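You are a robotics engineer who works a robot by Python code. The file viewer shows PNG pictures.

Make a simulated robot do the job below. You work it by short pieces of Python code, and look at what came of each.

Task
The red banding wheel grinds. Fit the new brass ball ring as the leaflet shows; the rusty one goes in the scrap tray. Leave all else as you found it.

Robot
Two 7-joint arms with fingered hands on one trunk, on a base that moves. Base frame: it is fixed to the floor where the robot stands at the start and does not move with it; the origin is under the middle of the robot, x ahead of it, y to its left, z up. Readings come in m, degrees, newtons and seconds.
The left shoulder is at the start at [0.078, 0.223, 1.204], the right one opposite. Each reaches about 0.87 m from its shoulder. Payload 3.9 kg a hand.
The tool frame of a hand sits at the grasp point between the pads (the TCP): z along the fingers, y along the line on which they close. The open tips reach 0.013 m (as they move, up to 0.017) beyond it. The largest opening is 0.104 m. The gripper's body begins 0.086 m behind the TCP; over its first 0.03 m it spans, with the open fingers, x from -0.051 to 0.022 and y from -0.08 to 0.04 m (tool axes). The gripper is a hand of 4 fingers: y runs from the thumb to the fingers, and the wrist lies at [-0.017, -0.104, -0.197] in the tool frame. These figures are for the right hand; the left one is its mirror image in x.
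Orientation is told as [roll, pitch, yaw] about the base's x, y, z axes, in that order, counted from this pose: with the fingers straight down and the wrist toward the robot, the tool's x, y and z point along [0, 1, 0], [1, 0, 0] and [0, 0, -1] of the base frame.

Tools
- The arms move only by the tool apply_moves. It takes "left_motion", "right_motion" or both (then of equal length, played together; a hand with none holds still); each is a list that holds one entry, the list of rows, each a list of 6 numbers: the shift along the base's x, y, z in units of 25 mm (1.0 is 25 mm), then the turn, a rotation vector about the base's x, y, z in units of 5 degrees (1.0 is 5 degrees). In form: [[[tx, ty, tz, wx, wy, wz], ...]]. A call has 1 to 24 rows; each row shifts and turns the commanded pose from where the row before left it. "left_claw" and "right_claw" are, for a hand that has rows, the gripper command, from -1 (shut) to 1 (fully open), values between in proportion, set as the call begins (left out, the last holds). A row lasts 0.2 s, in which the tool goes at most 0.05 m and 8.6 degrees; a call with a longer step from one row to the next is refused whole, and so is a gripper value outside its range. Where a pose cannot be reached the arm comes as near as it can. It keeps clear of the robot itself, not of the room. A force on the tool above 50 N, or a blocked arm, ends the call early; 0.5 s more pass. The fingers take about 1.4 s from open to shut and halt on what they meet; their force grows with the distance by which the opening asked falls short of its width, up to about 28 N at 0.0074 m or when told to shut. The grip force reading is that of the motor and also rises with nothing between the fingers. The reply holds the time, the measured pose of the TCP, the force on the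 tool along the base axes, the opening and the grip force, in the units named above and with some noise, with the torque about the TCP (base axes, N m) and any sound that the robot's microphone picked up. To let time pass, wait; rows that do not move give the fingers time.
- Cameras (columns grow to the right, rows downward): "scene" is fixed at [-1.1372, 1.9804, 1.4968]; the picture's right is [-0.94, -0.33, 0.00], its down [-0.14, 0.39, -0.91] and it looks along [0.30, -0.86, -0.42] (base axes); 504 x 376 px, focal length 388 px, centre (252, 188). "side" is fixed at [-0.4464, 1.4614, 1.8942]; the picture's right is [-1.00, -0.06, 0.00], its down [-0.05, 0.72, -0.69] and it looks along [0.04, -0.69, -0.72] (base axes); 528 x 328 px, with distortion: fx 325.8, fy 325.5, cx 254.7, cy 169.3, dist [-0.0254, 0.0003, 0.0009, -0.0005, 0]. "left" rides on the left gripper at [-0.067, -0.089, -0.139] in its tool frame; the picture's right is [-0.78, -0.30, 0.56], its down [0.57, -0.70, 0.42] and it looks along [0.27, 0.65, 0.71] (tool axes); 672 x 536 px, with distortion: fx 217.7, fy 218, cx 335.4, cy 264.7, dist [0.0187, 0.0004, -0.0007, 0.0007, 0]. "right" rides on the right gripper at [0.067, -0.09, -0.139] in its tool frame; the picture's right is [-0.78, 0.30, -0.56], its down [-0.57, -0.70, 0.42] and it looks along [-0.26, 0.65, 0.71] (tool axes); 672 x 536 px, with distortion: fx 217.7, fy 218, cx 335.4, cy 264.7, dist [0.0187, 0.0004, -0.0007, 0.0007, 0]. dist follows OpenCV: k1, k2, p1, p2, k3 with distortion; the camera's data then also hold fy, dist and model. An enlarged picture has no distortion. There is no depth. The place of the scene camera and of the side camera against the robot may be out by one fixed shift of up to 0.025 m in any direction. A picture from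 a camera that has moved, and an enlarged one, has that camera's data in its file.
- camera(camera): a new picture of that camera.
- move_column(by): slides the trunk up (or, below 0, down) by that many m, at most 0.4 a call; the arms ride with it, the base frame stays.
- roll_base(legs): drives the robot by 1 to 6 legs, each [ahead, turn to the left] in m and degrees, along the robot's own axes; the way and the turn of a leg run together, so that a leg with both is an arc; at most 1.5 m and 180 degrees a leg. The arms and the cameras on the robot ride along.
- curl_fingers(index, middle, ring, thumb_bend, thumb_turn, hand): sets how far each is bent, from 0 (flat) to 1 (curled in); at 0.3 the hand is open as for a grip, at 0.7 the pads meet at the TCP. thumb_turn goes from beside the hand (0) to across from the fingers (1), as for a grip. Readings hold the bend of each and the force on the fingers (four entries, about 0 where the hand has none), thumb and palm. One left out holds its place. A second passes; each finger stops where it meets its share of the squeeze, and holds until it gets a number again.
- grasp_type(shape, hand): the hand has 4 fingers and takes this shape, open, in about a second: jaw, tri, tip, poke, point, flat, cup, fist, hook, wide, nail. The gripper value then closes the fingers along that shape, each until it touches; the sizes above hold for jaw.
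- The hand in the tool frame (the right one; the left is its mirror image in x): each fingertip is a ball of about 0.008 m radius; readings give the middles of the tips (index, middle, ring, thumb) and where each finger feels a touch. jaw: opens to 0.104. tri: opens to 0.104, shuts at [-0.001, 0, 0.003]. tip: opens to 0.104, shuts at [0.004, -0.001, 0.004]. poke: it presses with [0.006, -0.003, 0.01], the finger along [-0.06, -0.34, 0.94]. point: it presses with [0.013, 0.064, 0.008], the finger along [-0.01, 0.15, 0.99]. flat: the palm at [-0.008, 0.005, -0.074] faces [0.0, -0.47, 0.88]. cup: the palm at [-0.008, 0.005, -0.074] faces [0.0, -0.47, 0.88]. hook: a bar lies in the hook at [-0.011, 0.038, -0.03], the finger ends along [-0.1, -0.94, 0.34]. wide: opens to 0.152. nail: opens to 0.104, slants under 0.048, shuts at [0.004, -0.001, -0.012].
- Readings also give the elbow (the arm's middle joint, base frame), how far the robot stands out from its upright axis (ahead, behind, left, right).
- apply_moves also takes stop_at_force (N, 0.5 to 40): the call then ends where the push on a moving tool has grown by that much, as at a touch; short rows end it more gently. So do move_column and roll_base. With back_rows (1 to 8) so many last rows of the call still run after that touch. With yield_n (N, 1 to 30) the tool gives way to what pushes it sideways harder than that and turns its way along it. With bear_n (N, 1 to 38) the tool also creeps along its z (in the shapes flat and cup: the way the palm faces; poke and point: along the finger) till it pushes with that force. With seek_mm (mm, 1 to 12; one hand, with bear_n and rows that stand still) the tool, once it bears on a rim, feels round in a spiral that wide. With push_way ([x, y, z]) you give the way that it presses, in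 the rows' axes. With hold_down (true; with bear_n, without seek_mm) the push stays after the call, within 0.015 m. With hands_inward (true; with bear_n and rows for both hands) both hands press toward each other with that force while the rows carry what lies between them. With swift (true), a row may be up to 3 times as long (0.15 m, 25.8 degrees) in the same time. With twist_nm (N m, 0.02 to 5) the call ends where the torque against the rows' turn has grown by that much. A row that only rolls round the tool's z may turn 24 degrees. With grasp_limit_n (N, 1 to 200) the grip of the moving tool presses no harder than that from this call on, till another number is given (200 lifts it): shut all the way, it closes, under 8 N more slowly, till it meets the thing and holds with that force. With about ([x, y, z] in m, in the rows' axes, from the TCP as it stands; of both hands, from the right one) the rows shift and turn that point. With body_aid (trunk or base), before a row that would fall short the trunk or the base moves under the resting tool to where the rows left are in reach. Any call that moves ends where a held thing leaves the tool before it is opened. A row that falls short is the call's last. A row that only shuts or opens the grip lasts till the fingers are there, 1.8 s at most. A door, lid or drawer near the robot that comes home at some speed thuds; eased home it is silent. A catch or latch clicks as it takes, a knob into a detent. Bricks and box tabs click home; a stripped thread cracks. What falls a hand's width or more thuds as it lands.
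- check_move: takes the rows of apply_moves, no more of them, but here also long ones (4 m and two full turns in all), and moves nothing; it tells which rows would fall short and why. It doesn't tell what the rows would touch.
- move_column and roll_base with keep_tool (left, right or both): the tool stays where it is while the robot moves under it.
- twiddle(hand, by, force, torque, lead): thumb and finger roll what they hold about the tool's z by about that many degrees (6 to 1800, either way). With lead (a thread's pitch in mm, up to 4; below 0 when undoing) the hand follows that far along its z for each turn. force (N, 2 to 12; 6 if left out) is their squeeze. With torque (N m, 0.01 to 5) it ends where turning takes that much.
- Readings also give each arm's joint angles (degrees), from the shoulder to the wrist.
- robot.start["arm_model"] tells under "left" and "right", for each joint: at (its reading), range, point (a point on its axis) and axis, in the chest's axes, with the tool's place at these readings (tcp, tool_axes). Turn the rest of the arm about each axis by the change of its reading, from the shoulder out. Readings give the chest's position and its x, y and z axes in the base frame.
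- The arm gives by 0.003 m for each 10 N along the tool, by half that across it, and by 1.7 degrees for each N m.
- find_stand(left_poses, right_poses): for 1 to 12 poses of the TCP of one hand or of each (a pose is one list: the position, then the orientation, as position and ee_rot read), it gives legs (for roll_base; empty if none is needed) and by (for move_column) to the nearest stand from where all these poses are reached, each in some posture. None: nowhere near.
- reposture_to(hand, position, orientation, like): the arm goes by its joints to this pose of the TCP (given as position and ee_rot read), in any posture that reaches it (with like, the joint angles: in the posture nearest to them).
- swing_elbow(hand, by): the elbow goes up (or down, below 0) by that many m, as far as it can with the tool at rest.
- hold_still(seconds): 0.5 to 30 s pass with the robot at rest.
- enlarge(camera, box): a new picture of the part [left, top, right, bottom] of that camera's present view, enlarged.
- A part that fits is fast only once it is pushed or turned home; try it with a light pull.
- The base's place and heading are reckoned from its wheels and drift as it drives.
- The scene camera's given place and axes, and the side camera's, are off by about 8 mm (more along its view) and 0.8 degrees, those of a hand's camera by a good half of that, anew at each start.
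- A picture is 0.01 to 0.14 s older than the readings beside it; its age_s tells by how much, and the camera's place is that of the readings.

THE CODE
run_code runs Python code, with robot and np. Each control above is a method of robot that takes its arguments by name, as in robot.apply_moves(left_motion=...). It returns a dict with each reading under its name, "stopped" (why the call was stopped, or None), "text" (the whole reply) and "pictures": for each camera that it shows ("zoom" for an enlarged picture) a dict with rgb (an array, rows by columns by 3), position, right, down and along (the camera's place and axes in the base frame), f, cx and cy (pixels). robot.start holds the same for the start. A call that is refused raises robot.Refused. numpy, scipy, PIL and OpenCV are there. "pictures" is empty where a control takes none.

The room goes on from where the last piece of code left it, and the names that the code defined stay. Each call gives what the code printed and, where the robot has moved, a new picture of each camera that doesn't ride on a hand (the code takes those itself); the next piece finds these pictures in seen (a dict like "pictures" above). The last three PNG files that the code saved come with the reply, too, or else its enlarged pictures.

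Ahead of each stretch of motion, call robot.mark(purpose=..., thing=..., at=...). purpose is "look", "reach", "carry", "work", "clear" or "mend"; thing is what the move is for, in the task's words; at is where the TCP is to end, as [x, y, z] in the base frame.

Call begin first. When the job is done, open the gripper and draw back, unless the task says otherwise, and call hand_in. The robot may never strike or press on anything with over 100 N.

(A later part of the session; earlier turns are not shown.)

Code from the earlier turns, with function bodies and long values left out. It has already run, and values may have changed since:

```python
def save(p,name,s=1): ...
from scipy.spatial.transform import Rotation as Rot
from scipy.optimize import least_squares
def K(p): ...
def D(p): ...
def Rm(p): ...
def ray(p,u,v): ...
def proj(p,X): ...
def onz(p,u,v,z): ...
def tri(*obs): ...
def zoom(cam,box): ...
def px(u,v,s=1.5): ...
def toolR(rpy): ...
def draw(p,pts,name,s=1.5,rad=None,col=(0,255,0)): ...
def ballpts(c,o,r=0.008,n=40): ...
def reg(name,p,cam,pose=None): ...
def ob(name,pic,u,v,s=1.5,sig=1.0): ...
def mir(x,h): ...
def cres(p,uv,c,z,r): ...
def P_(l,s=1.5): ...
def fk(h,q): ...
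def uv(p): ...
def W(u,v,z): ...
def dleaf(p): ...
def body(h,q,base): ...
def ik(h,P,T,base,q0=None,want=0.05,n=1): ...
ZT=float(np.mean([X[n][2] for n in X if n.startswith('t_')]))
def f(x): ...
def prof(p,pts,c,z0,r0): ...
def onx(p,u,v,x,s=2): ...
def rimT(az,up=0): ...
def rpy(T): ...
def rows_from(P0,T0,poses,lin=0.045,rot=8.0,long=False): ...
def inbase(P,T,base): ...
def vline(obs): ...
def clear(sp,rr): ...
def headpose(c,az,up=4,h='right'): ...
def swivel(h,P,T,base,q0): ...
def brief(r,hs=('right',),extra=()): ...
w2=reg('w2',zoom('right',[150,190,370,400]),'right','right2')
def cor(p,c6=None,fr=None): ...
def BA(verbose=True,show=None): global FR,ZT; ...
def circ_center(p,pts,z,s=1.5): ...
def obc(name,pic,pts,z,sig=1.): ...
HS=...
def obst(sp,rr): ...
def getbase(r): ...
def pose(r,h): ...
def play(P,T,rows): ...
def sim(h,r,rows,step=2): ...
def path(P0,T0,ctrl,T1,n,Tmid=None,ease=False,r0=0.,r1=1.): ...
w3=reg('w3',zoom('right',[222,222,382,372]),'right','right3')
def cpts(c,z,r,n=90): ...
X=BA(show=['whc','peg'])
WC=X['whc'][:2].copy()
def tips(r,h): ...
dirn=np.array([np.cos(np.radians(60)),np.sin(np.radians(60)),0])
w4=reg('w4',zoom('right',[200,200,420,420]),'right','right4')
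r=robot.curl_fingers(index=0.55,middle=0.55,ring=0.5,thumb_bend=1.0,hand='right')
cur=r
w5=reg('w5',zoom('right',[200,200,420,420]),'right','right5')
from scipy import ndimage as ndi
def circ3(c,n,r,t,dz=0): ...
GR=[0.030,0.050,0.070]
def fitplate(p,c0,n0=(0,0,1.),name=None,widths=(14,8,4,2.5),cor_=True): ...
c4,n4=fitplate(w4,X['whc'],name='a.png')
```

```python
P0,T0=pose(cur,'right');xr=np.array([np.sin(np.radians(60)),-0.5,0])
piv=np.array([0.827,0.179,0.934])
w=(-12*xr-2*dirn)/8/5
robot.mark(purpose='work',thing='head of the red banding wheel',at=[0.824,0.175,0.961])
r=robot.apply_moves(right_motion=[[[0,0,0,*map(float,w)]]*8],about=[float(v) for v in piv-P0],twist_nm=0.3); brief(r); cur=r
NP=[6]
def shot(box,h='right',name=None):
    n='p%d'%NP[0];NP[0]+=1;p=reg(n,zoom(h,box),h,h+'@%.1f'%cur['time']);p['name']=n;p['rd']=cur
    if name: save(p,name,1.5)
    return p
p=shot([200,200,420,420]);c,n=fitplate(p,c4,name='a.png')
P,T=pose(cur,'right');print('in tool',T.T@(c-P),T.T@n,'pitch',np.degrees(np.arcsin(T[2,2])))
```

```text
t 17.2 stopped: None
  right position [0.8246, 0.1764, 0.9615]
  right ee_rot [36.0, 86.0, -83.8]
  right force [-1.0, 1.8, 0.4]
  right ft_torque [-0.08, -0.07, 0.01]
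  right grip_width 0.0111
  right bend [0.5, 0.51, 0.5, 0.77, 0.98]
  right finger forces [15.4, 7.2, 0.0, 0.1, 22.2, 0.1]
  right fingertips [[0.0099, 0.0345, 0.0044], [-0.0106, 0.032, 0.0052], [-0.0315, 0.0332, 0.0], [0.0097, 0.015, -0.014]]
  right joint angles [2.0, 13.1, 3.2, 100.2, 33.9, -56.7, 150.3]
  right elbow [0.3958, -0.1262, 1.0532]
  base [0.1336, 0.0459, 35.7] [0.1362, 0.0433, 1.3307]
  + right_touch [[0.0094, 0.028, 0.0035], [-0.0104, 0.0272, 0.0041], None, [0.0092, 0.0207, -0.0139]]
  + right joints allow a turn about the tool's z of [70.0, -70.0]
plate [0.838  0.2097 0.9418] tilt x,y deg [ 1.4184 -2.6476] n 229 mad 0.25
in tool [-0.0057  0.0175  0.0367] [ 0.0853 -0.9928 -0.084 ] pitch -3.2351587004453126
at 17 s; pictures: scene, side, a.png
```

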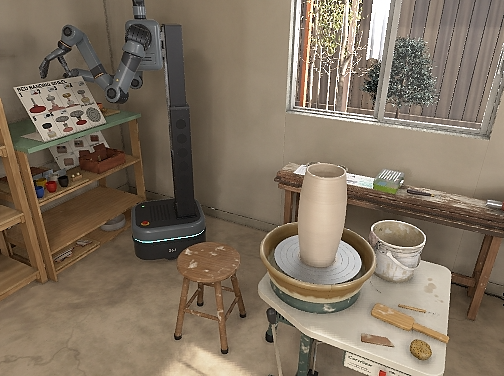

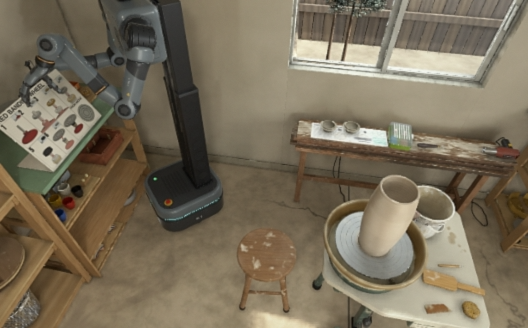

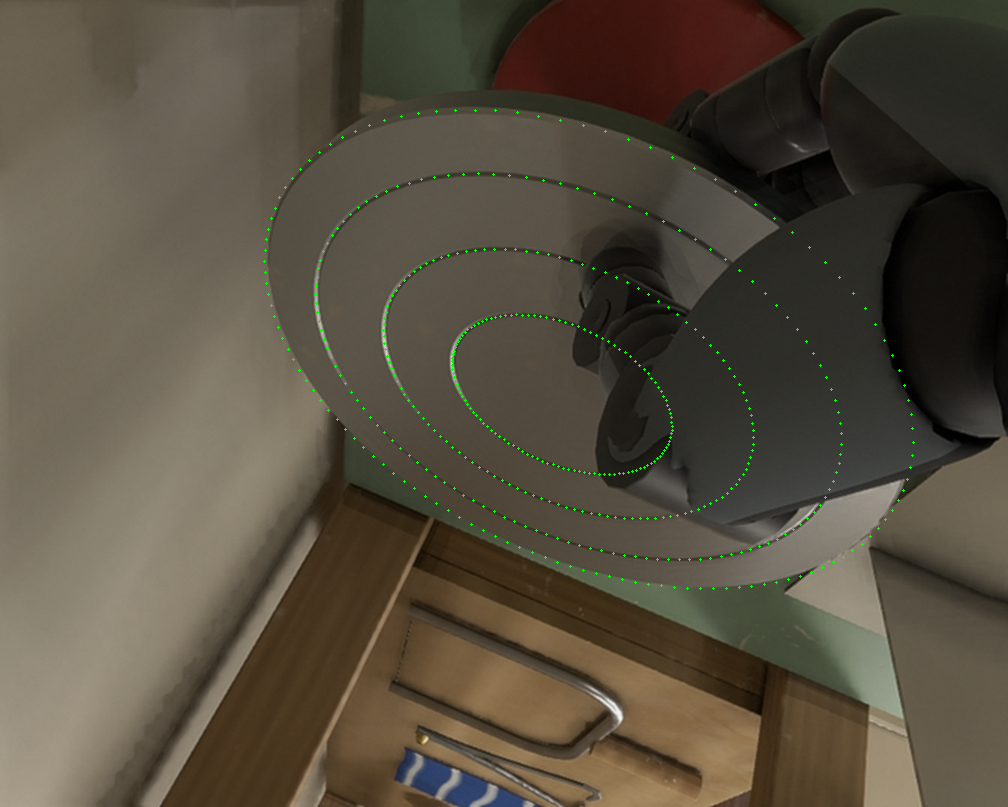

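```python
p=shot([240,130,440,290]);q=cor(p)
draw(q,cpts(WC,ZT,0.065)+cpts(WC,ZT+0.006,0.065)+[X['t_spot12'],X['t_spot10']],'a.png')
q=cor(w4);draw(q,cpts(WC,ZT,0.065)+cpts(WC,ZT+0.006,0.065),'b.png')
```

```text
at 17 s; pictures: a.png, b.png
```

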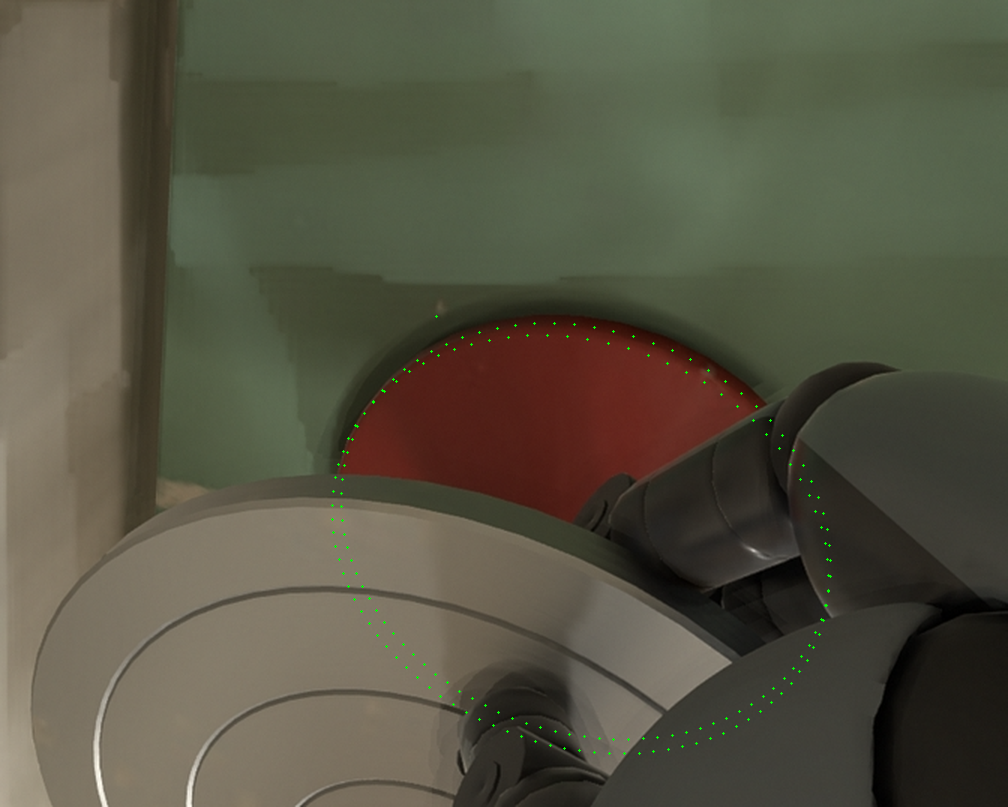

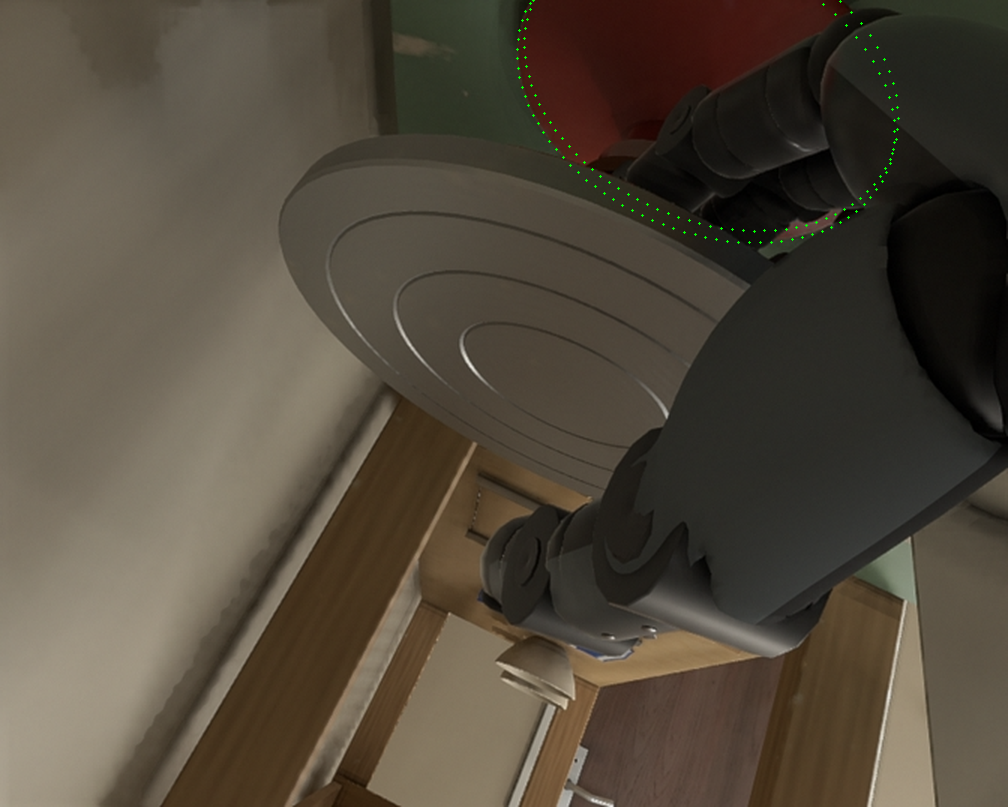

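```python
P0,T0=pose(cur,'right')
piv=np.array([0.838,0.2105,0.922])
rows=[[0,0.008,0.04,-2.1/2/5,-1.5/2/5,0]]*2+[[0,0,0.2,0,0,0]]*9+[[0]*6]*3
robot.mark(purpose='carry',thing='head of the red banding wheel',at=[0.8246,0.178,1.008])
r=robot.apply_moves(right_motion=[rows],about=[float(v) for v in piv-P0],stop_at_force=9); brief(r); cur=r
p=shot([200,200,420,420]);P,T=pose(cur,'right');c,n=fitplate(p,P+T@np.array([-0.0057,0.0175,0.0367]),name='a.png')
print('in tool',T.T@(c-P),T.T@n,'pitch',np.degrees(np.arcsin(T[2,2])))
p=shot([220,100,460,300],name='b.png')
```

```text
t 18.7 stopped: stopped in row 5 (right hand): the force on the tool changed by as much as was asked; the commanded pose now lies on the row's line, as far along as the tool got
  right position [0.8247, 0.1775, 0.9684]
  right ee_rot [43.7, 83.5, -76.1]
  right force [-1.4, 1.1, -3.1]
  right ft_torque [-0.09, -0.03, 0.02]
  right grip_width 0.0123
  right bend [0.48, 0.5, 0.5, 0.78, 0.98]
  right finger forces [17.4, 9.4, 0.1, 0.0, 22.7, 0.0]
  right fingertips [[0.0101, 0.0361, 0.0039], [-0.011, 0.0326, 0.0048], [-0.0315, 0.0332, 0.0], [0.0111, 0.0167, -0.0165]]
  right joint angles [2.2, 12.9, 2.4, 101.4, 30.4, -58.2, 151.4]
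  right elbow [0.397, -0.1246, 1.052]
  base [0.1336, 0.0458, 35.8] [0.1358, 0.0435, 1.333]
  + right_touch [[0.0123, 0.0339, -0.0443], [-0.0111, 0.0281, 0.0049], None, [0.0106, 0.0234, -0.0162]]
  + right joints allow a turn about the tool's z of [100.0, -70.0]
  + stopped in row 5 (right hand) the force on the tool changed by as much as was asked; the commanded pose now lies on the row's line, as far along as the tool got
plate [0.8396 0.2113 0.9421] tilt x,y deg [3.2155 0.0464] n 228 mad 0.25
in tool [-0.0058  0.0228  0.0387] [ 0.1263 -0.9906 -0.0531] pitch -4.694463577157588
at 19 s; pictures: scene, side, a.png, b.png
```

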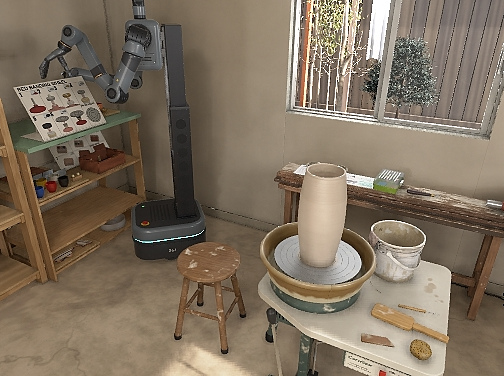

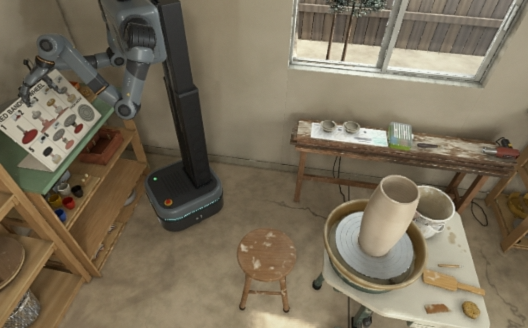

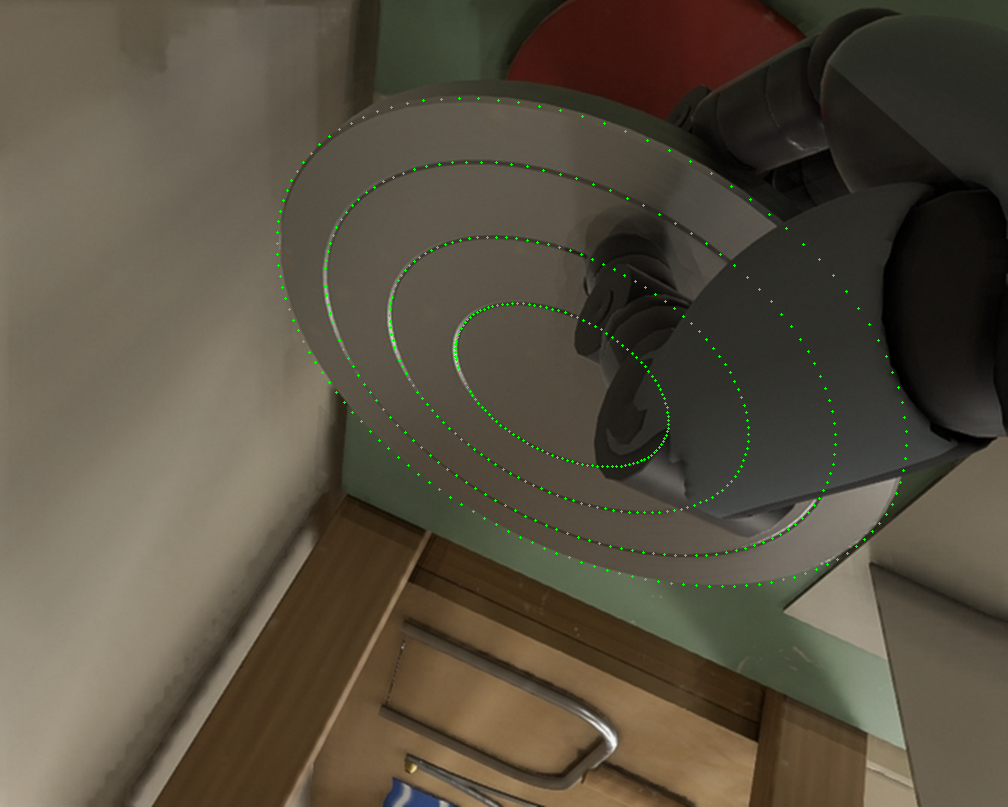

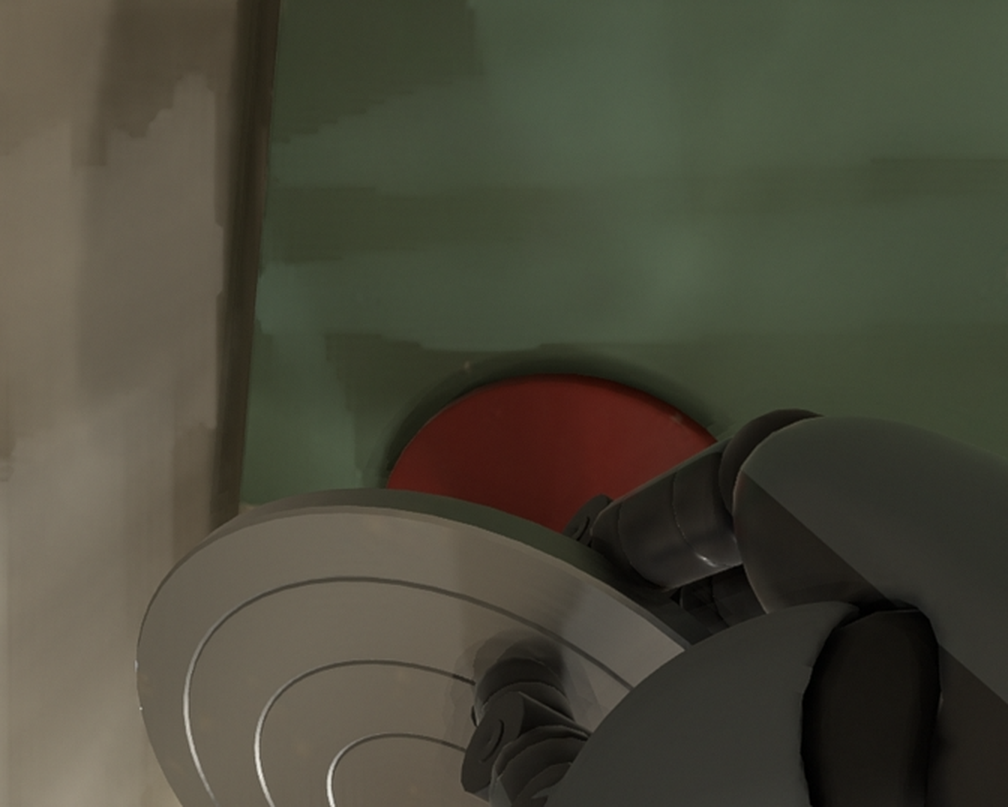

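```python
robot.mark(purpose='work',thing='head of the red banding wheel',at=[0.8247,0.1775,0.9684])
r=robot.curl_fingers(middle=0.51,thumb_bend=0.80,hand='right'); brief(r); cur=r
def lookplate(h='right',name='a.png',box=None):
    global PT
    p=shot(box or ([200,200,420,420] if h=='right' else [252,200,472,420]),h);P,T=pose(cur,h)
    c,n=fitplate(p,P+T@PT[h][0],T@PT[h][1],name=name)
    PT[h]=(T.T@(c-P),T.T@n);print('in tool',*PT[h],'pitch',np.degrees(np.arcsin(T[2,2])).round(1));return c,n
PT={'right':(np.array([-0.0058,0.0228,0.0387]),np.array([0.1263,-0.9906,-0.0531]))}
c,n=lookplate()
```

```text
t 20.0 stopped: None
  right position [0.8252, 0.1755, 0.966]
  right ee_rot [44.2, 84.1, -75.5]
  right force [-1.1, 0.0, -11.6]
  right ft_torque [0.0, 0.09, 0.02]
  right grip_width 0.0188
  right bend [0.5, 0.5, 0.5, 0.81, 1.0]
  right finger forces [8.6, 2.8, 0.0, 0.0, 0.0, 0.0]
  right fingertips [[0.0094, 0.0326, 0.0047], [-0.0112, 0.0322, 0.0062], [-0.033, 0.0327, -0.0003], [0.0065, 0.0003, -0.0016]]
  right joint angles [1.9, 12.8, 2.6, 101.3, 31.1, -57.6, 150.8]
  right elbow [0.3918, -0.1228, 1.0493]
  base [0.1336, 0.0458, 35.8] [0.1371, 0.0445, 1.3326]
  + left_mean force [-0.11, -0.34, -0.02]
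  + right_mean force [-0.24, 0.53, -6.53]
  + right_touch [[0.0098, 0.0285, 0.0042], [-0.0111, 0.0255, 0.0059], None, None]
plate [0.8378 0.2135 0.9411] tilt x,y deg [0.3075 3.3171] n 211 mad 0.23
in tool [-0.0095  0.0213  0.041 ] [ 0.0477 -0.9986 -0.0209] pitch -4.2
at 20 s; pictures: scene, side, a.png
```

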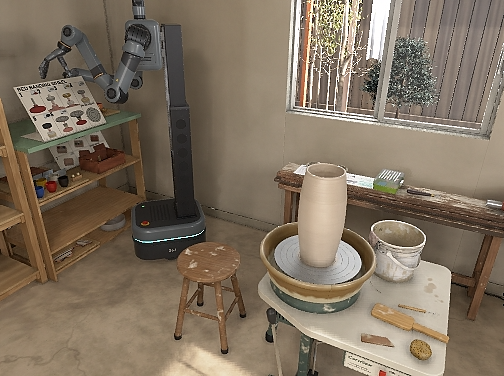

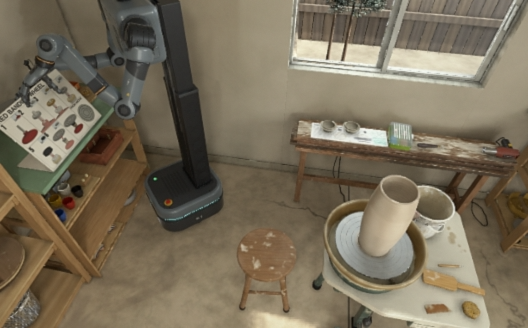

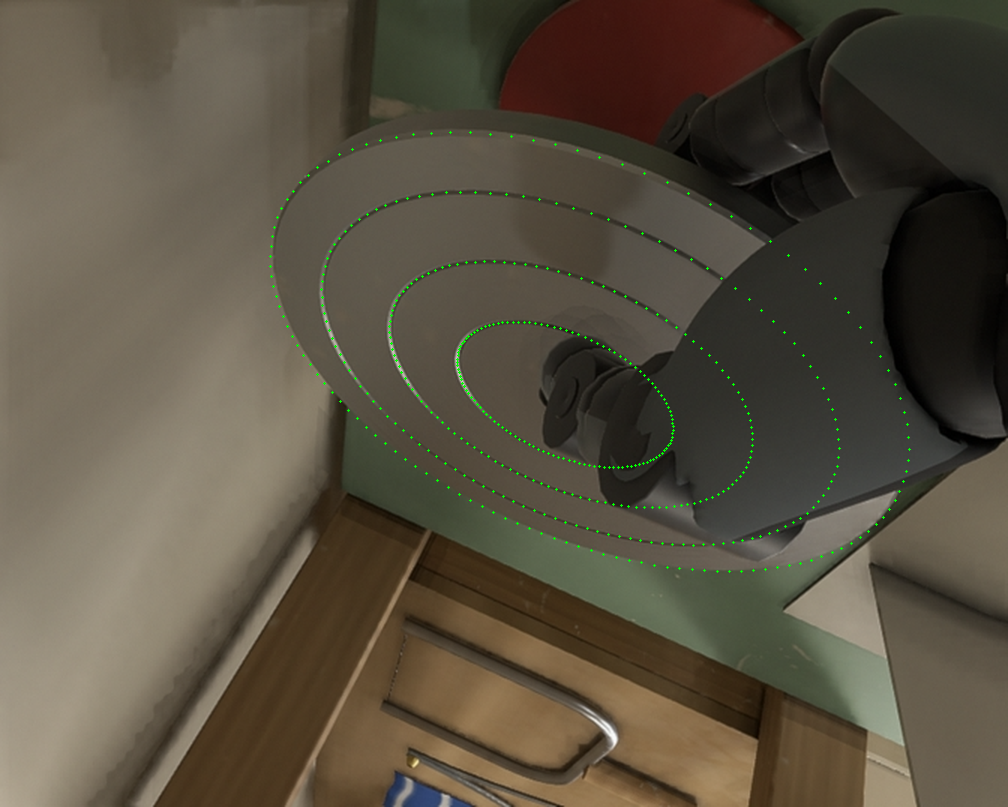

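```python
def rimTr(az,up,roll):
    d=np.array([np.cos(np.radians(az)),np.sin(np.radians(az)),0]);return Rot.from_rotvec(-d*np.radians(roll)).as_matrix()@rimT(az,up)
P0,T0=pose(cur,'right');P0c=P0+[0,0,0.002]
Tg=rimTr(60,-6,1.5);Pg=np.array([0.8255,0.1775,0.960])
robot.mark(purpose='mend',thing='head of the red banding wheel',at=[float(v) for v in Pg])
r=robot.apply_moves(right_motion=[path(P0c,T0,[Pg],Tg,3)]); brief(r); cur=r
r=robot.curl_fingers(index=0.62,middle=0.545,ring=0.52,thumb_bend=1.0,hand='right'); brief(r); cur=r
c,n=lookplate()
```

```text
t 21.1 stopped: None
  right position [0.8246, 0.1764, 0.9607]
  right ee_rot [19.2, 84.0, -101.1]
  right force [1.0, -0.9, -0.3]
  right ft_torque [-0.02, 0.02, -0.02]
  right grip_width 0.0083
  right bend [0.54, 0.52, 0.5, 0.79, 1.0]
  right finger forces [5.5, 0.0, 0.0, 0.1, 2.6, 0.0]
  right fingertips [[0.0091, 0.0296, 0.0036], [-0.0117, 0.0318, 0.0043], [-0.0319, 0.0342, -0.0003], [0.0069, 0.009, -0.0038]]
  right joint angles [3.1, 12.6, 2.9, 100.1, 31.3, -59.6, 152.4]
  right elbow [0.3962, -0.1185, 1.0531]
  base [0.1336, 0.0458, 35.7] [0.135, 0.0424, 1.3326]
  + right_touch [[0.0088, 0.0225, 0.0041], None, None, [0.0065, 0.0154, -0.0042]]
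  + right joints allow a turn about the tool's z of [120.0, -70.0]
t 22.4 stopped: None
  right position [0.824, 0.1778, 0.9619]
  right ee_rot [19.8, 83.9, -100.5]
  right force [0.1, -0.1, 0.0]
  right ft_torque [0.02, -0.04, -0.01]
  right grip_width 0.0083
  right bend [0.51, 0.52, 0.52, 0.79, 0.99]
  right finger forces [12.4, 2.4, 0.3, 0.0, 13.8, 0.0]
  right fingertips [[0.0098, 0.0305, 0.005], [-0.0109, 0.031, 0.0043], [-0.0316, 0.0308, 0.0006], [0.0076, 0.0113, -0.0068]]
  right joint angles [3.0, 12.6, 2.8, 100.2, 31.2, -59.6, 152.4]
  right elbow [0.3993, -0.1195, 1.0537]
  base [0.1336, 0.0458, 35.8] [0.1347, 0.0425, 1.3325]
  + left_mean force [0.27, 0.07, -0.27]
  + right_mean force [0.19, -0.81, -0.07]
  + right_touch [[0.0105, 0.025, 0.0044], [-0.0105, 0.0246, 0.004], None, [0.0083, 0.0163, -0.0077]]
plate [0.8386 0.2116 0.9409] tilt x,y deg [0.3369 0.6958] n 245 mad 0.25
in tool [-0.0051  0.017   0.0385] [ 0.035  -0.9956 -0.0866] pitch -5.7
at 22 s; pictures: scene, side, a.png
```

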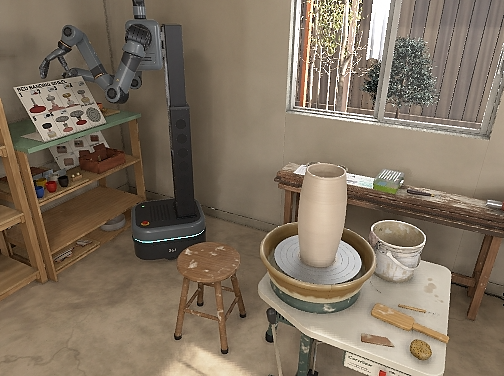

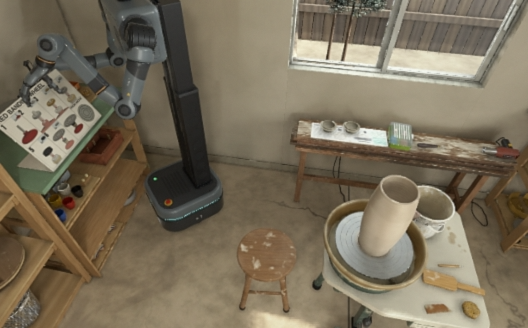

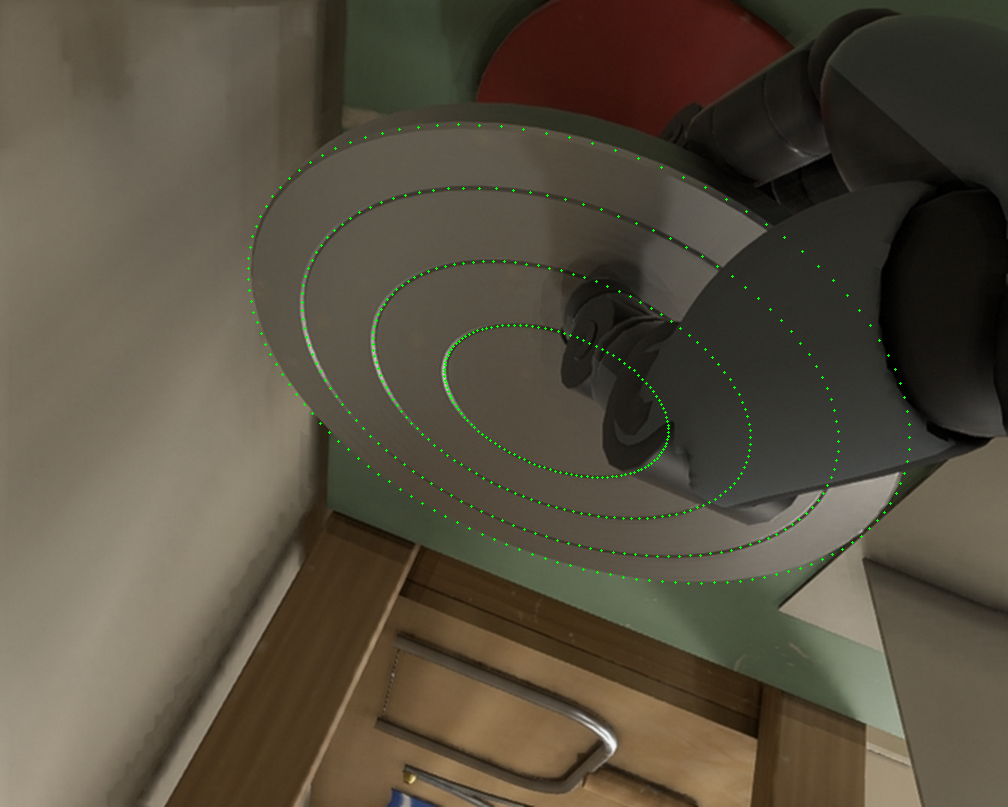

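```python
P0,T0=pose(cur,'right')
piv=np.array([0.8386,0.212,0.922]);w=3*xr/3/5
rows=[[0,0,0.08,*map(float,w)]]*3+[[0]*6]*3
robot.mark(purpose='carry',thing='head of the red banding wheel',at=[0.824,0.178,1.008])
r=robot.apply_moves(right_motion=[rows],about=[float(v) for v in piv-P0],stop_at_force=12); brief(r); cur=r
c,n=lookplate()
```

```text
t 23.8 stopped: None
  right position [0.8228, 0.177, 0.9647]
  right ee_rot [27.8, 86.3, -92.6]
  right force [0.1, -0.6, -5.2]
  right ft_torque [-0.22, 0.02, -0.02]
  right grip_width 0.0087
  right bend [0.5, 0.52, 0.52, 0.8, 0.99]
  right finger forces [10.7, 8.8, 0.2, 0.0, 12.9, 0.0]
  right fingertips [[0.0103, 0.032, 0.0065], [-0.0118, 0.0312, 0.0061], [-0.0316, 0.0308, 0.0006], [0.0085, 0.0123, -0.0087]]
  right joint angles [1.9, 12.0, 3.5, 101.0, 32.7, -57.6, 151.0]
  right elbow [0.3896, -0.1227, 1.0499]
  base [0.1336, 0.0458, 35.8] [0.1369, 0.0428, 1.3319]
  + left_mean force [-0.08, 0.22, -0.23]
  + right_mean force [0.74, -0.51, -4.63]
  + right_touch [[0.0097, 0.0271, 0.0049], [-0.0108, 0.0258, 0.0044], None, [0.008, 0.0179, -0.0069]]
  + right joints allow a turn about the tool's z of [100.0, -60.0]
plate [0.8399 0.2137 0.9409] tilt x,y deg [2.5295 0.7488] n 239 mad 0.24
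in tool [-0.0044  0.0214  0.0416] [ 0.0615 -0.9978 -0.0235] pitch -3.3
at 24 s; pictures: scene, side, a.png
```

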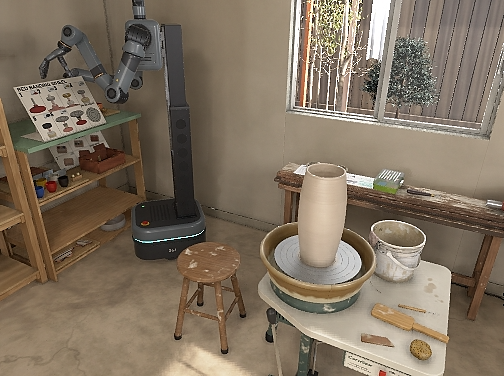

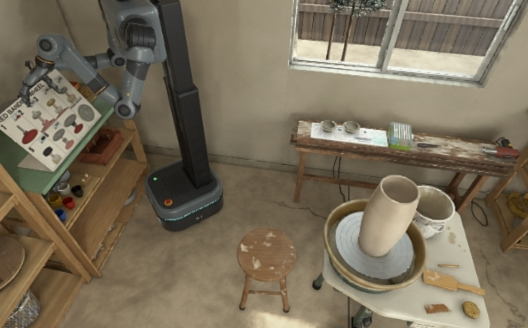

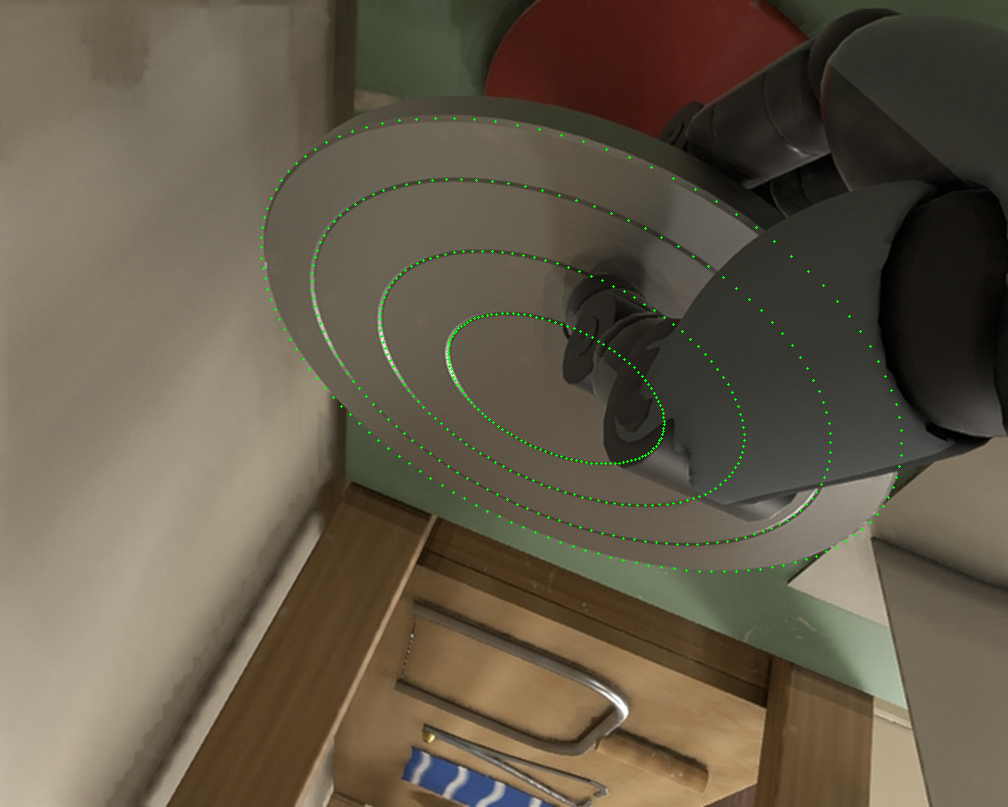

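```python
P0,T0=pose(cur,'right')
piv=np.array([0.839,0.2135,0.922]);w=(3.0*xr-1.8*dirn)/2/5
rows=[[0,0,0.05,*map(float,w)]]*2+[[0,0,0.2,0,0,0]]*9+[[0]*6]*2
r=robot.apply_moves(right_motion=[rows],about=[float(v) for v in piv-P0],stop_at_force=5); brief(r); cur=r
c,n=lookplate()
p=shot([220,130,460,330],name='b.png')
```

```text
t 27.3 stopped: None
  right position [0.8195, 0.1737, 1.0111]
  right ee_rot [91.3, 86.6, -29.3]
  right force [0.1, 0.8, -5.7]
  right ft_torque [-0.2, 0.07, 0.04]
  right grip_width 0.0092
  right bend [0.5, 0.52, 0.52, 0.8, 0.99]
  right finger forces [11.2, 7.8, 0.1, 0.1, 13.0, 0.0]
  right fingertips [[0.0103, 0.032, 0.0065], [-0.0112, 0.0297, 0.0042], [-0.0316, 0.0308, 0.0006], [0.0093, 0.0116, -0.0082]]
  right joint angles [0.7, 12.4, 4.2, 107.9, 32.4, -59.2, 152.6]
  right elbow [0.3865, -0.1308, 1.0535]
  base [0.1336, 0.0458, 35.8] [0.1366, 0.0427, 1.3322]
  + left_mean force [-0.12, 0.17, -0.1]
  + right_mean force [0.0, 0.3, -5.99]
  + right_touch [[0.0104, 0.0282, 0.0065], [-0.0109, 0.026, 0.0048], None, [0.008, 0.0177, -0.0084]]
  + right joints allow a turn about the tool's z of [80.0, -70.0]
plate [0.8363 0.2121 0.9906] tilt x,y deg [ 2.7738 -1.5862] n 241 mad 0.24
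in tool [-0.0063  0.0202  0.0416] [ 0.1148 -0.9934  0.0022] pitch 0.1
at 27 s; pictures: scene, side, a.png, b.png
```

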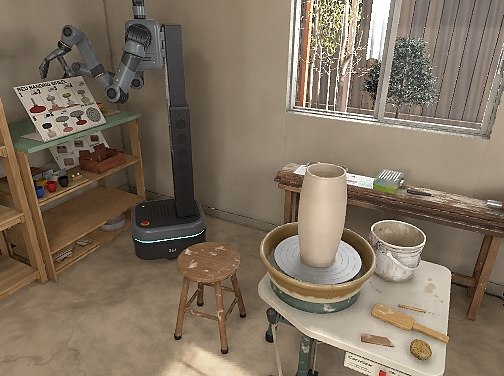

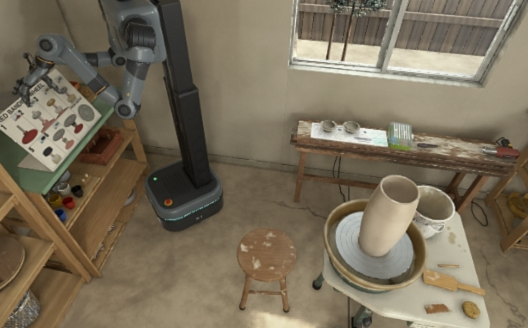

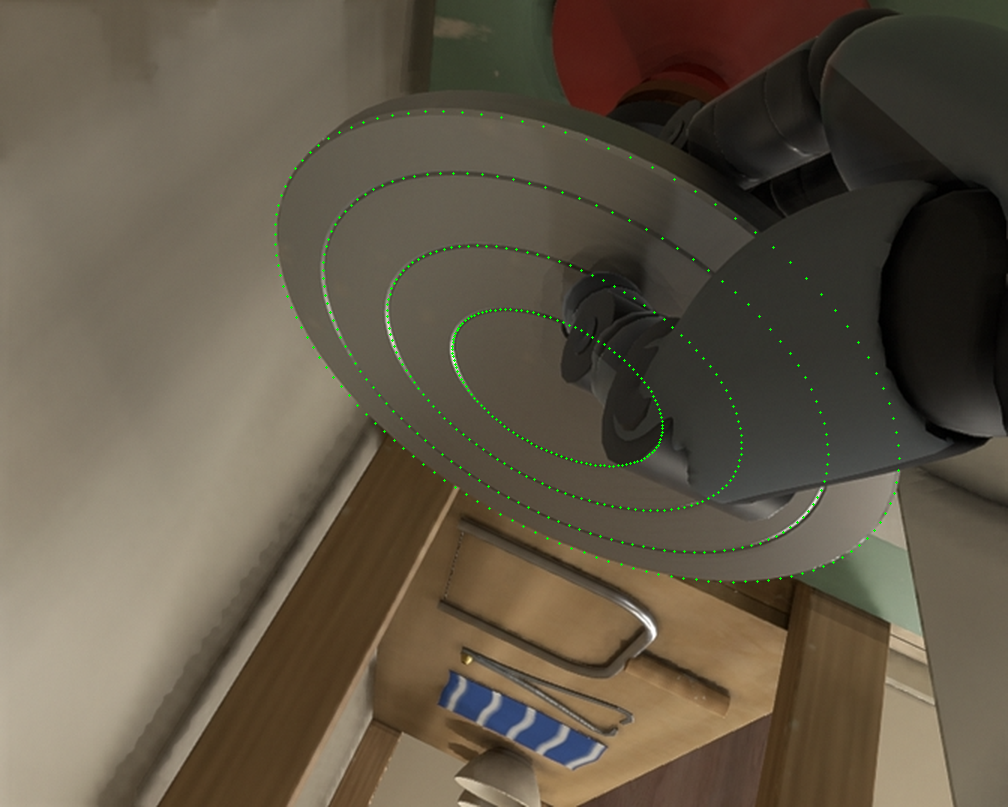

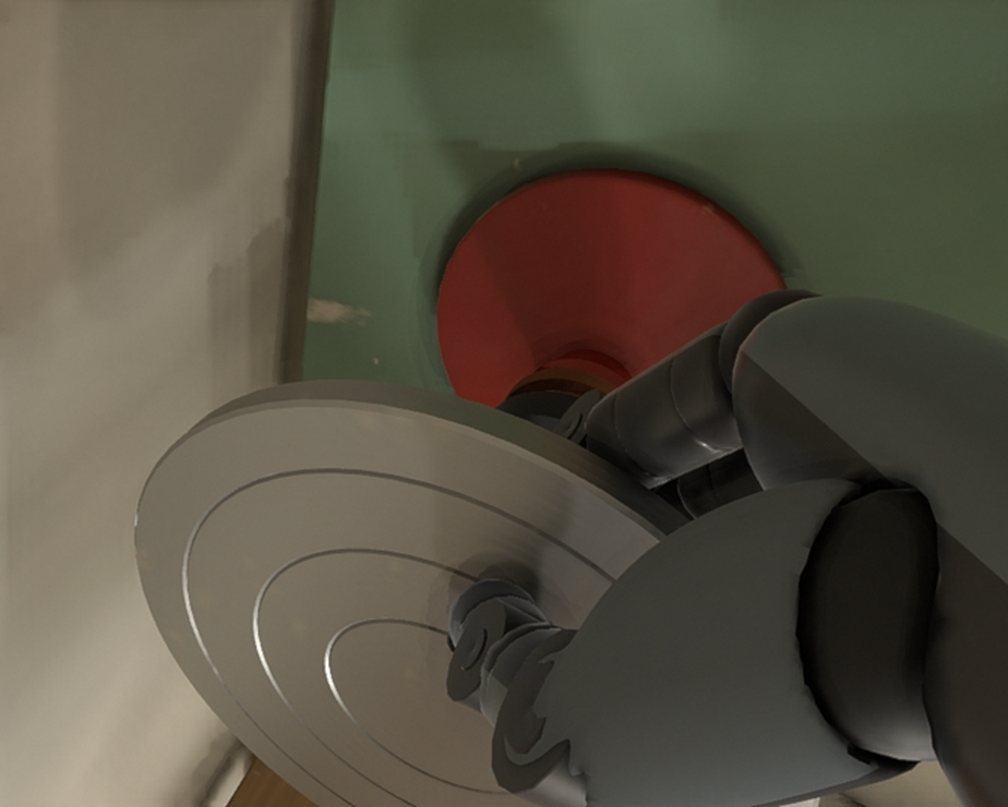

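```python
PT_R0=(PT['right'][0].copy(),PT['right'][1].copy())
HO=np.array([0.56,-0.035,0.99]);AZR,AZL=85,-40
def levelT(h,az,ptn):
    T=rimT(az,0);n=T@ptn;ax=np.cross(n,[0,0,1.]);return Rot.from_rotvec(ax/np.linalg.norm(ax)*np.arcsin(np.linalg.norm(ax))).as_matrix()@T
TR=levelT('right',AZR,PT['right'][1]);PR=HO-TR@PT['right'][0]
P0,T0=pose(cur,'right')
rowsR=path(P0,T0,[P0+[-0.03,-0.14,0.005],PR+[0.13,-0.01,0.005],PR],TR,24,ease=True)
sim('right',cur,rowsR,3)
print('plate-leaf',min(dleaf(circ3(P+T@PT['right'][0],np.array([0,0,1.]),0.085,np.linspace(0,6.28,36))).min() for P,T in play(P0,T0,rowsR)))
TLg=rimTr(AZL,-3,-2.5);PLg=HO-TLg@np.array([0.005,0.0175,0.039])
dL=np.array([np.cos(np.radians(AZL)),np.sin(np.radians(AZL)),0])
preL=PLg-0.085*dL
PL0,TL0=pose(cur,'left')
rowsL=path(PL0,TL0,[[0.40,0.30,1.15],preL-0.08*dL+[0,0,0.01],preL],TLg,24,ease=True,r1=0.9)
sim('left',cur,rowsL,3)
print(robot.check_move(right_motion=[rowsR],left_motion=[rowsL])['text'])
```

```text
leaf back right table wheel tray | arm-leaf
2 [0.81  0.139 1.012] [ 0.089  0.096  0.397  0.112 -0.001  0.126] 0.101 [ -4.  16.   8. 111.  41. -61. 147.] [ 0.38 -0.16  1.05] 0.0
5 [0.793 0.092 1.013] [0.114 0.099 0.344 0.113 0.034 0.099] 0.147 [-10.  19.  13. 116.  51. -63. 140.] [ 0.36 -0.19  1.06] 0.0
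8 [0.765 0.04  1.014] [0.146 0.112 0.285 0.114 0.092 0.072] 0.195 [-18.  21.  19. 120.  61. -66. 132.] [ 0.33 -0.22  1.07] 0.0
11 [ 0.727 -0.008  1.015] [0.142 0.135 0.229 0.114 0.149 0.066] 0.242 [-26.  20.  26. 124.  70. -70. 124.] [ 0.3  -0.25  1.08] 0.0
14 [ 0.682 -0.045  1.014] [0.144 0.167 0.183 0.113 0.201 0.069] 0.282 [-34.  18.  31. 127.  78. -73. 116.] [ 0.26 -0.26  1.1 ] 0.0
17 [ 0.635 -0.068  1.013] [0.154 0.204 0.152 0.112 0.243 0.08 ] 0.31 [-41.  16.  34. 131.  84. -76. 109.] [ 0.22 -0.27  1.12] 0.0
20 [ 0.592 -0.077  1.012] [0.163 0.238 0.135 0.111 0.275 0.103] 0.328 [-47.  13.  35. 134.  87. -78. 103.] [ 0.18 -0.27  1.13] 0.0
23 [ 0.56  -0.077  1.011] [0.167 0.263 0.129 0.109 0.295 0.126] 0.335 [-52.  11.  35. 136.  89. -80.  98.] [ 0.16 -0.26  1.14] 0.0
plate-leaf 0.052342190279074885
   leaf back right table wheel tray | arm-leaf
2 [0.456 0.378 1.147] [0.142 0.465 0.719 0.292 0.352 0.522] 0.303 [  14.  -23.  -20.  128.  -28. -115.   20.] [0.2  0.21 1.08] 6.0
5 [0.438 0.332 1.136] [0.148 0.484 0.71  0.266 0.344 0.495] 0.33 [   1.  -23.  -29.  133.  -26. -115.   38.] [0.16 0.18 1.07] 24.9
8 [0.425 0.272 1.114] [0.143 0.498 0.658 0.239 0.33  0.448] 0.332 [ -12.  -23.  -40.  138.  -23. -115.   57.] [0.12 0.14 1.07] 18.8
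11 [0.42  0.206 1.084] [0.126 0.501 0.598 0.199 0.316 0.391] 0.319 [ -25.  -22.  -50.  139.  -20. -112.   75.] [0.08 0.11 1.09] 0.0
14 [0.425 0.144 1.053] [0.1   0.494 0.547 0.161 0.308 0.336] 0.298 [-41. -19. -59. 137. -17. -97.  90.] [0.02 0.07 1.11] 0.0
17 [0.438 0.095 1.029] [0.072 0.479 0.512 0.127 0.306 0.291] 0.275 [-52. -17. -63. 132. -13. -82. 101.] [-0.01  0.05  1.14] 0.0
20 [0.454 0.063 1.015] [0.058 0.461 0.48  0.115 0.306 0.258] 0.256 [-60. -18. -63. 128.  -6. -70. 108.] [-0.02  0.03  1.17] 0.0
23 [0.468 0.047 1.01 ] [0.058 0.445 0.462 0.112 0.299 0.238] 0.24 [-61. -20. -64. 124.  -6. -67. 111.] [-0.01  0.02  1.18] 0.0
left hand would fall short: row 7, 8, 9, 11 (row 7: joint 4, 6 at its end (1 is at the shoulder); short by 0.02 m and 5.0 degrees; another posture of the arm reaches the last pose; with body_aid the robot looks for a place from which the rows are in reach)
left fingertips at the last pose, as now bent (base frame): [[0.476, 0.057, 0.952], [0.462, 0.039, 0.95], [0.444, 0.023, 0.95], [0.469, 0.041, 1.071]]
right fingertips at the last pose, as now bent (base frame): [[0.575, -0.07, 0.981], [0.554, -0.069, 0.98], [0.533, -0.072, 0.977], [0.571, -0.084, 1.0]]
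at 27 s; pictures: scene, side
```

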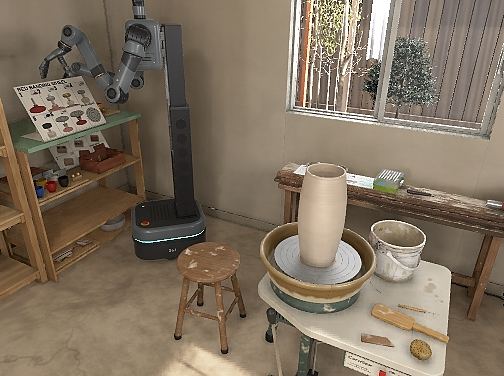

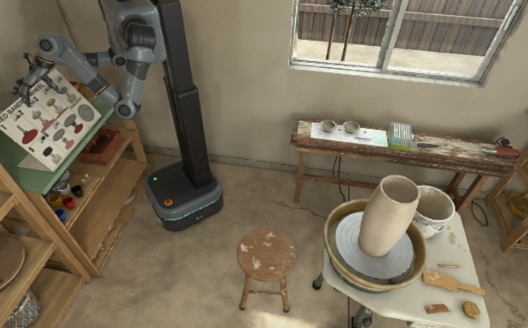

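```python
HO=np.array([0.565,-0.04,0.98]);AZR,AZL=78,-42
TR=levelT('right',AZR,PT['right'][1]);PR=HO-TR@PT['right'][0]
rowsR=path(P0,T0,[P0+[-0.03,-0.14,0.005],PR+[0.13,-0.01,0.005],PR],TR,24,ease=True)
TLg=rimTr(AZL,-3,-2.5);PLg=HO-TLg@np.array([0.005,0.0175,0.039])
dL=np.array([np.cos(np.radians(AZL)),np.sin(np.radians(AZL)),0]);preL=PLg-0.085*dL
for c1,c2 in [([0.47,0.32,1.09],[0.45,0.14,1.01]),([0.49,0.30,1.10],[0.47,0.15,1.02]),([0.46,0.33,1.05],[0.44,0.14,1.0])]:
    rowsL=path(PL0,TL0,[c1,c2,preL],TLg,24,ease=True,r1=0.9)
    t=robot.check_move(right_motion=[rowsR],left_motion=[rowsL])['text'];print(c1,c2,t.split('\n')[0])
    print(min(obst(np.array([P+T@mir(a,'left') for a,b in HS]),np.array([b for a,b in HS]))[0] for P,T in play(PL0,TL0,rowsL)))
for hold,az in(([0.42,0.02,0.96],-42),([0.42,0.02,0.94],-50),([0.43,0.0,0.93],-42)):
    Th=rimTr(az,-1,-5);Ph=np.array(hold)-Th@np.array([0.005,0.02,0.041])
    rr=rows_from(PL0,TL0,[([0.47,0.25,1.05],Rot.from_rotvec(Rot.from_matrix(TLg@TL0.T).as_rotvec()*.5).as_matrix()@TL0),(preL,TLg),(PLg,TLg),(Ph,Th)],long=True)
    print(hold,az,robot.check_move(left_motion=[rr])['text'].split('\n')[0])
```

```text
[0.47, 0.32, 1.09] [0.45, 0.14, 1.01] every row is in reach
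0.0341270962011649
[0.49, 0.3, 1.1] [0.47, 0.15, 1.02] every row is in reach
0.029895702850358995
[0.46, 0.33, 1.05] [0.44, 0.14, 1.0] every row is in reach
0.03470955074903619
[0.42, 0.02, 0.96] -42 left hand would fall short: row 3, 4 (row 3: the arm would meet the other arm; short by 0.041 m and 0.0 degrees; another posture of the arm reaches the last pose; with body_aid the robot looks for a place from which the rows are in reach)
[0.42, 0.02, 0.94] -50 left hand would fall short: row 3, 4 (row 3: the arm would meet the other arm; short by 0.041 m and 0.0 degrees; another posture of the arm reaches the last pose; with body_aid the robot looks for a place from which the rows are in reach)
[0.43, 0.0, 0.93] -42 left hand would fall short: row 3, 4 (row 3: the arm would meet the other arm; short by 0.041 m and 0.0 degrees; another posture of the arm reaches the last pose; with body_aid the robot looks for a place from which the rows are in reach)
at 27 s; pictures: scene, side
```

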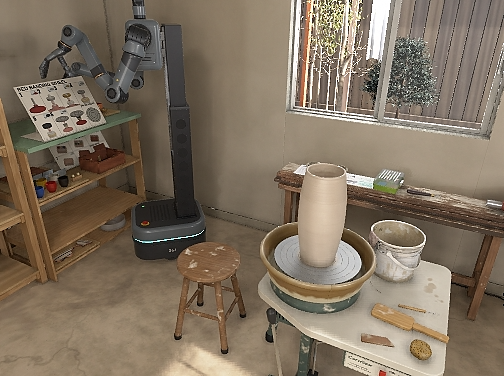

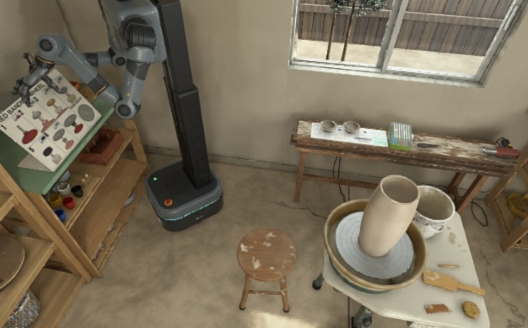

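```python
def mid(Ta,Tb,s=.5): return Rot.from_rotvec(Rot.from_matrix(Tb@Ta.T).as_rotvec()*s).as_matrix()@Ta
dR=np.array([np.cos(np.radians(AZR)),np.sin(np.radians(AZR)),0])
Ts=toolR([0,0,50])
for hold,az in(([0.42,0.03,0.96],-42),([0.40,0.06,0.95],-42)):
    Th=rimTr(az,-1,-5);Ph=np.array(hold)-Th@np.array([0.005,0.02,0.041])
    sl=[([0.46,0.22,1.05],mid(TL0,TLg)),(preL,TLg),(PLg,TLg),(PLg,TLg),(Ph,Th)]+[(Ph,Th)]*7
    sr=[([0.72,0,1.01],mid(T0,TR)),(PR,TR),(PR,TR),(PR-0.07*dR,TR),([0.68,-0.05,1.0],mid(TR,Ts)),([*WC,0.97],Ts),([*WC,0.88],Ts),(W(0.33,0.27,0.84),Ts),([0.745,-0.08,0.92],Ts),([0.745,-0.08,0.86],Ts),([0.62,-0.063,0.9],Ts),([0.62,-0.063,0.857],Ts)]
    print(hold,az,robot.check_move(left_motion=[rows_from(PL0,TL0,sl,long=True)],right_motion=[rows_from(P0,T0,sr,long=True)])['text'])
```

```text
[0.42, 0.03, 0.96] -42 every row is in reach
left fingertips at the last pose, as now bent (base frame): [[0.403, 0.069, 0.924], [0.389, 0.052, 0.921], [0.37, 0.037, 0.919], [0.389, 0.053, 1.042]]
right fingertips at the last pose, as now bent (base frame): [[0.634, -0.03, 0.851], [0.648, -0.045, 0.852], [0.665, -0.058, 0.857], [0.622, -0.046, 0.865]]
[0.4, 0.06, 0.95] -42 every row is in reach
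left fingertips at the last pose, as now bent (base frame): [[0.383, 0.099, 0.914], [0.369, 0.082, 0.911], [0.35, 0.067, 0.909], [0.369, 0.083, 1.032]]
right fingertips at the last pose, as now bent (base frame): [[0.634, -0.03, 0.851], [0.648, -0.045, 0.852], [0.665, -0.058, 0.857], [0.622, -0.046, 0.865]]
at 27 s; pictures: scene, side
```

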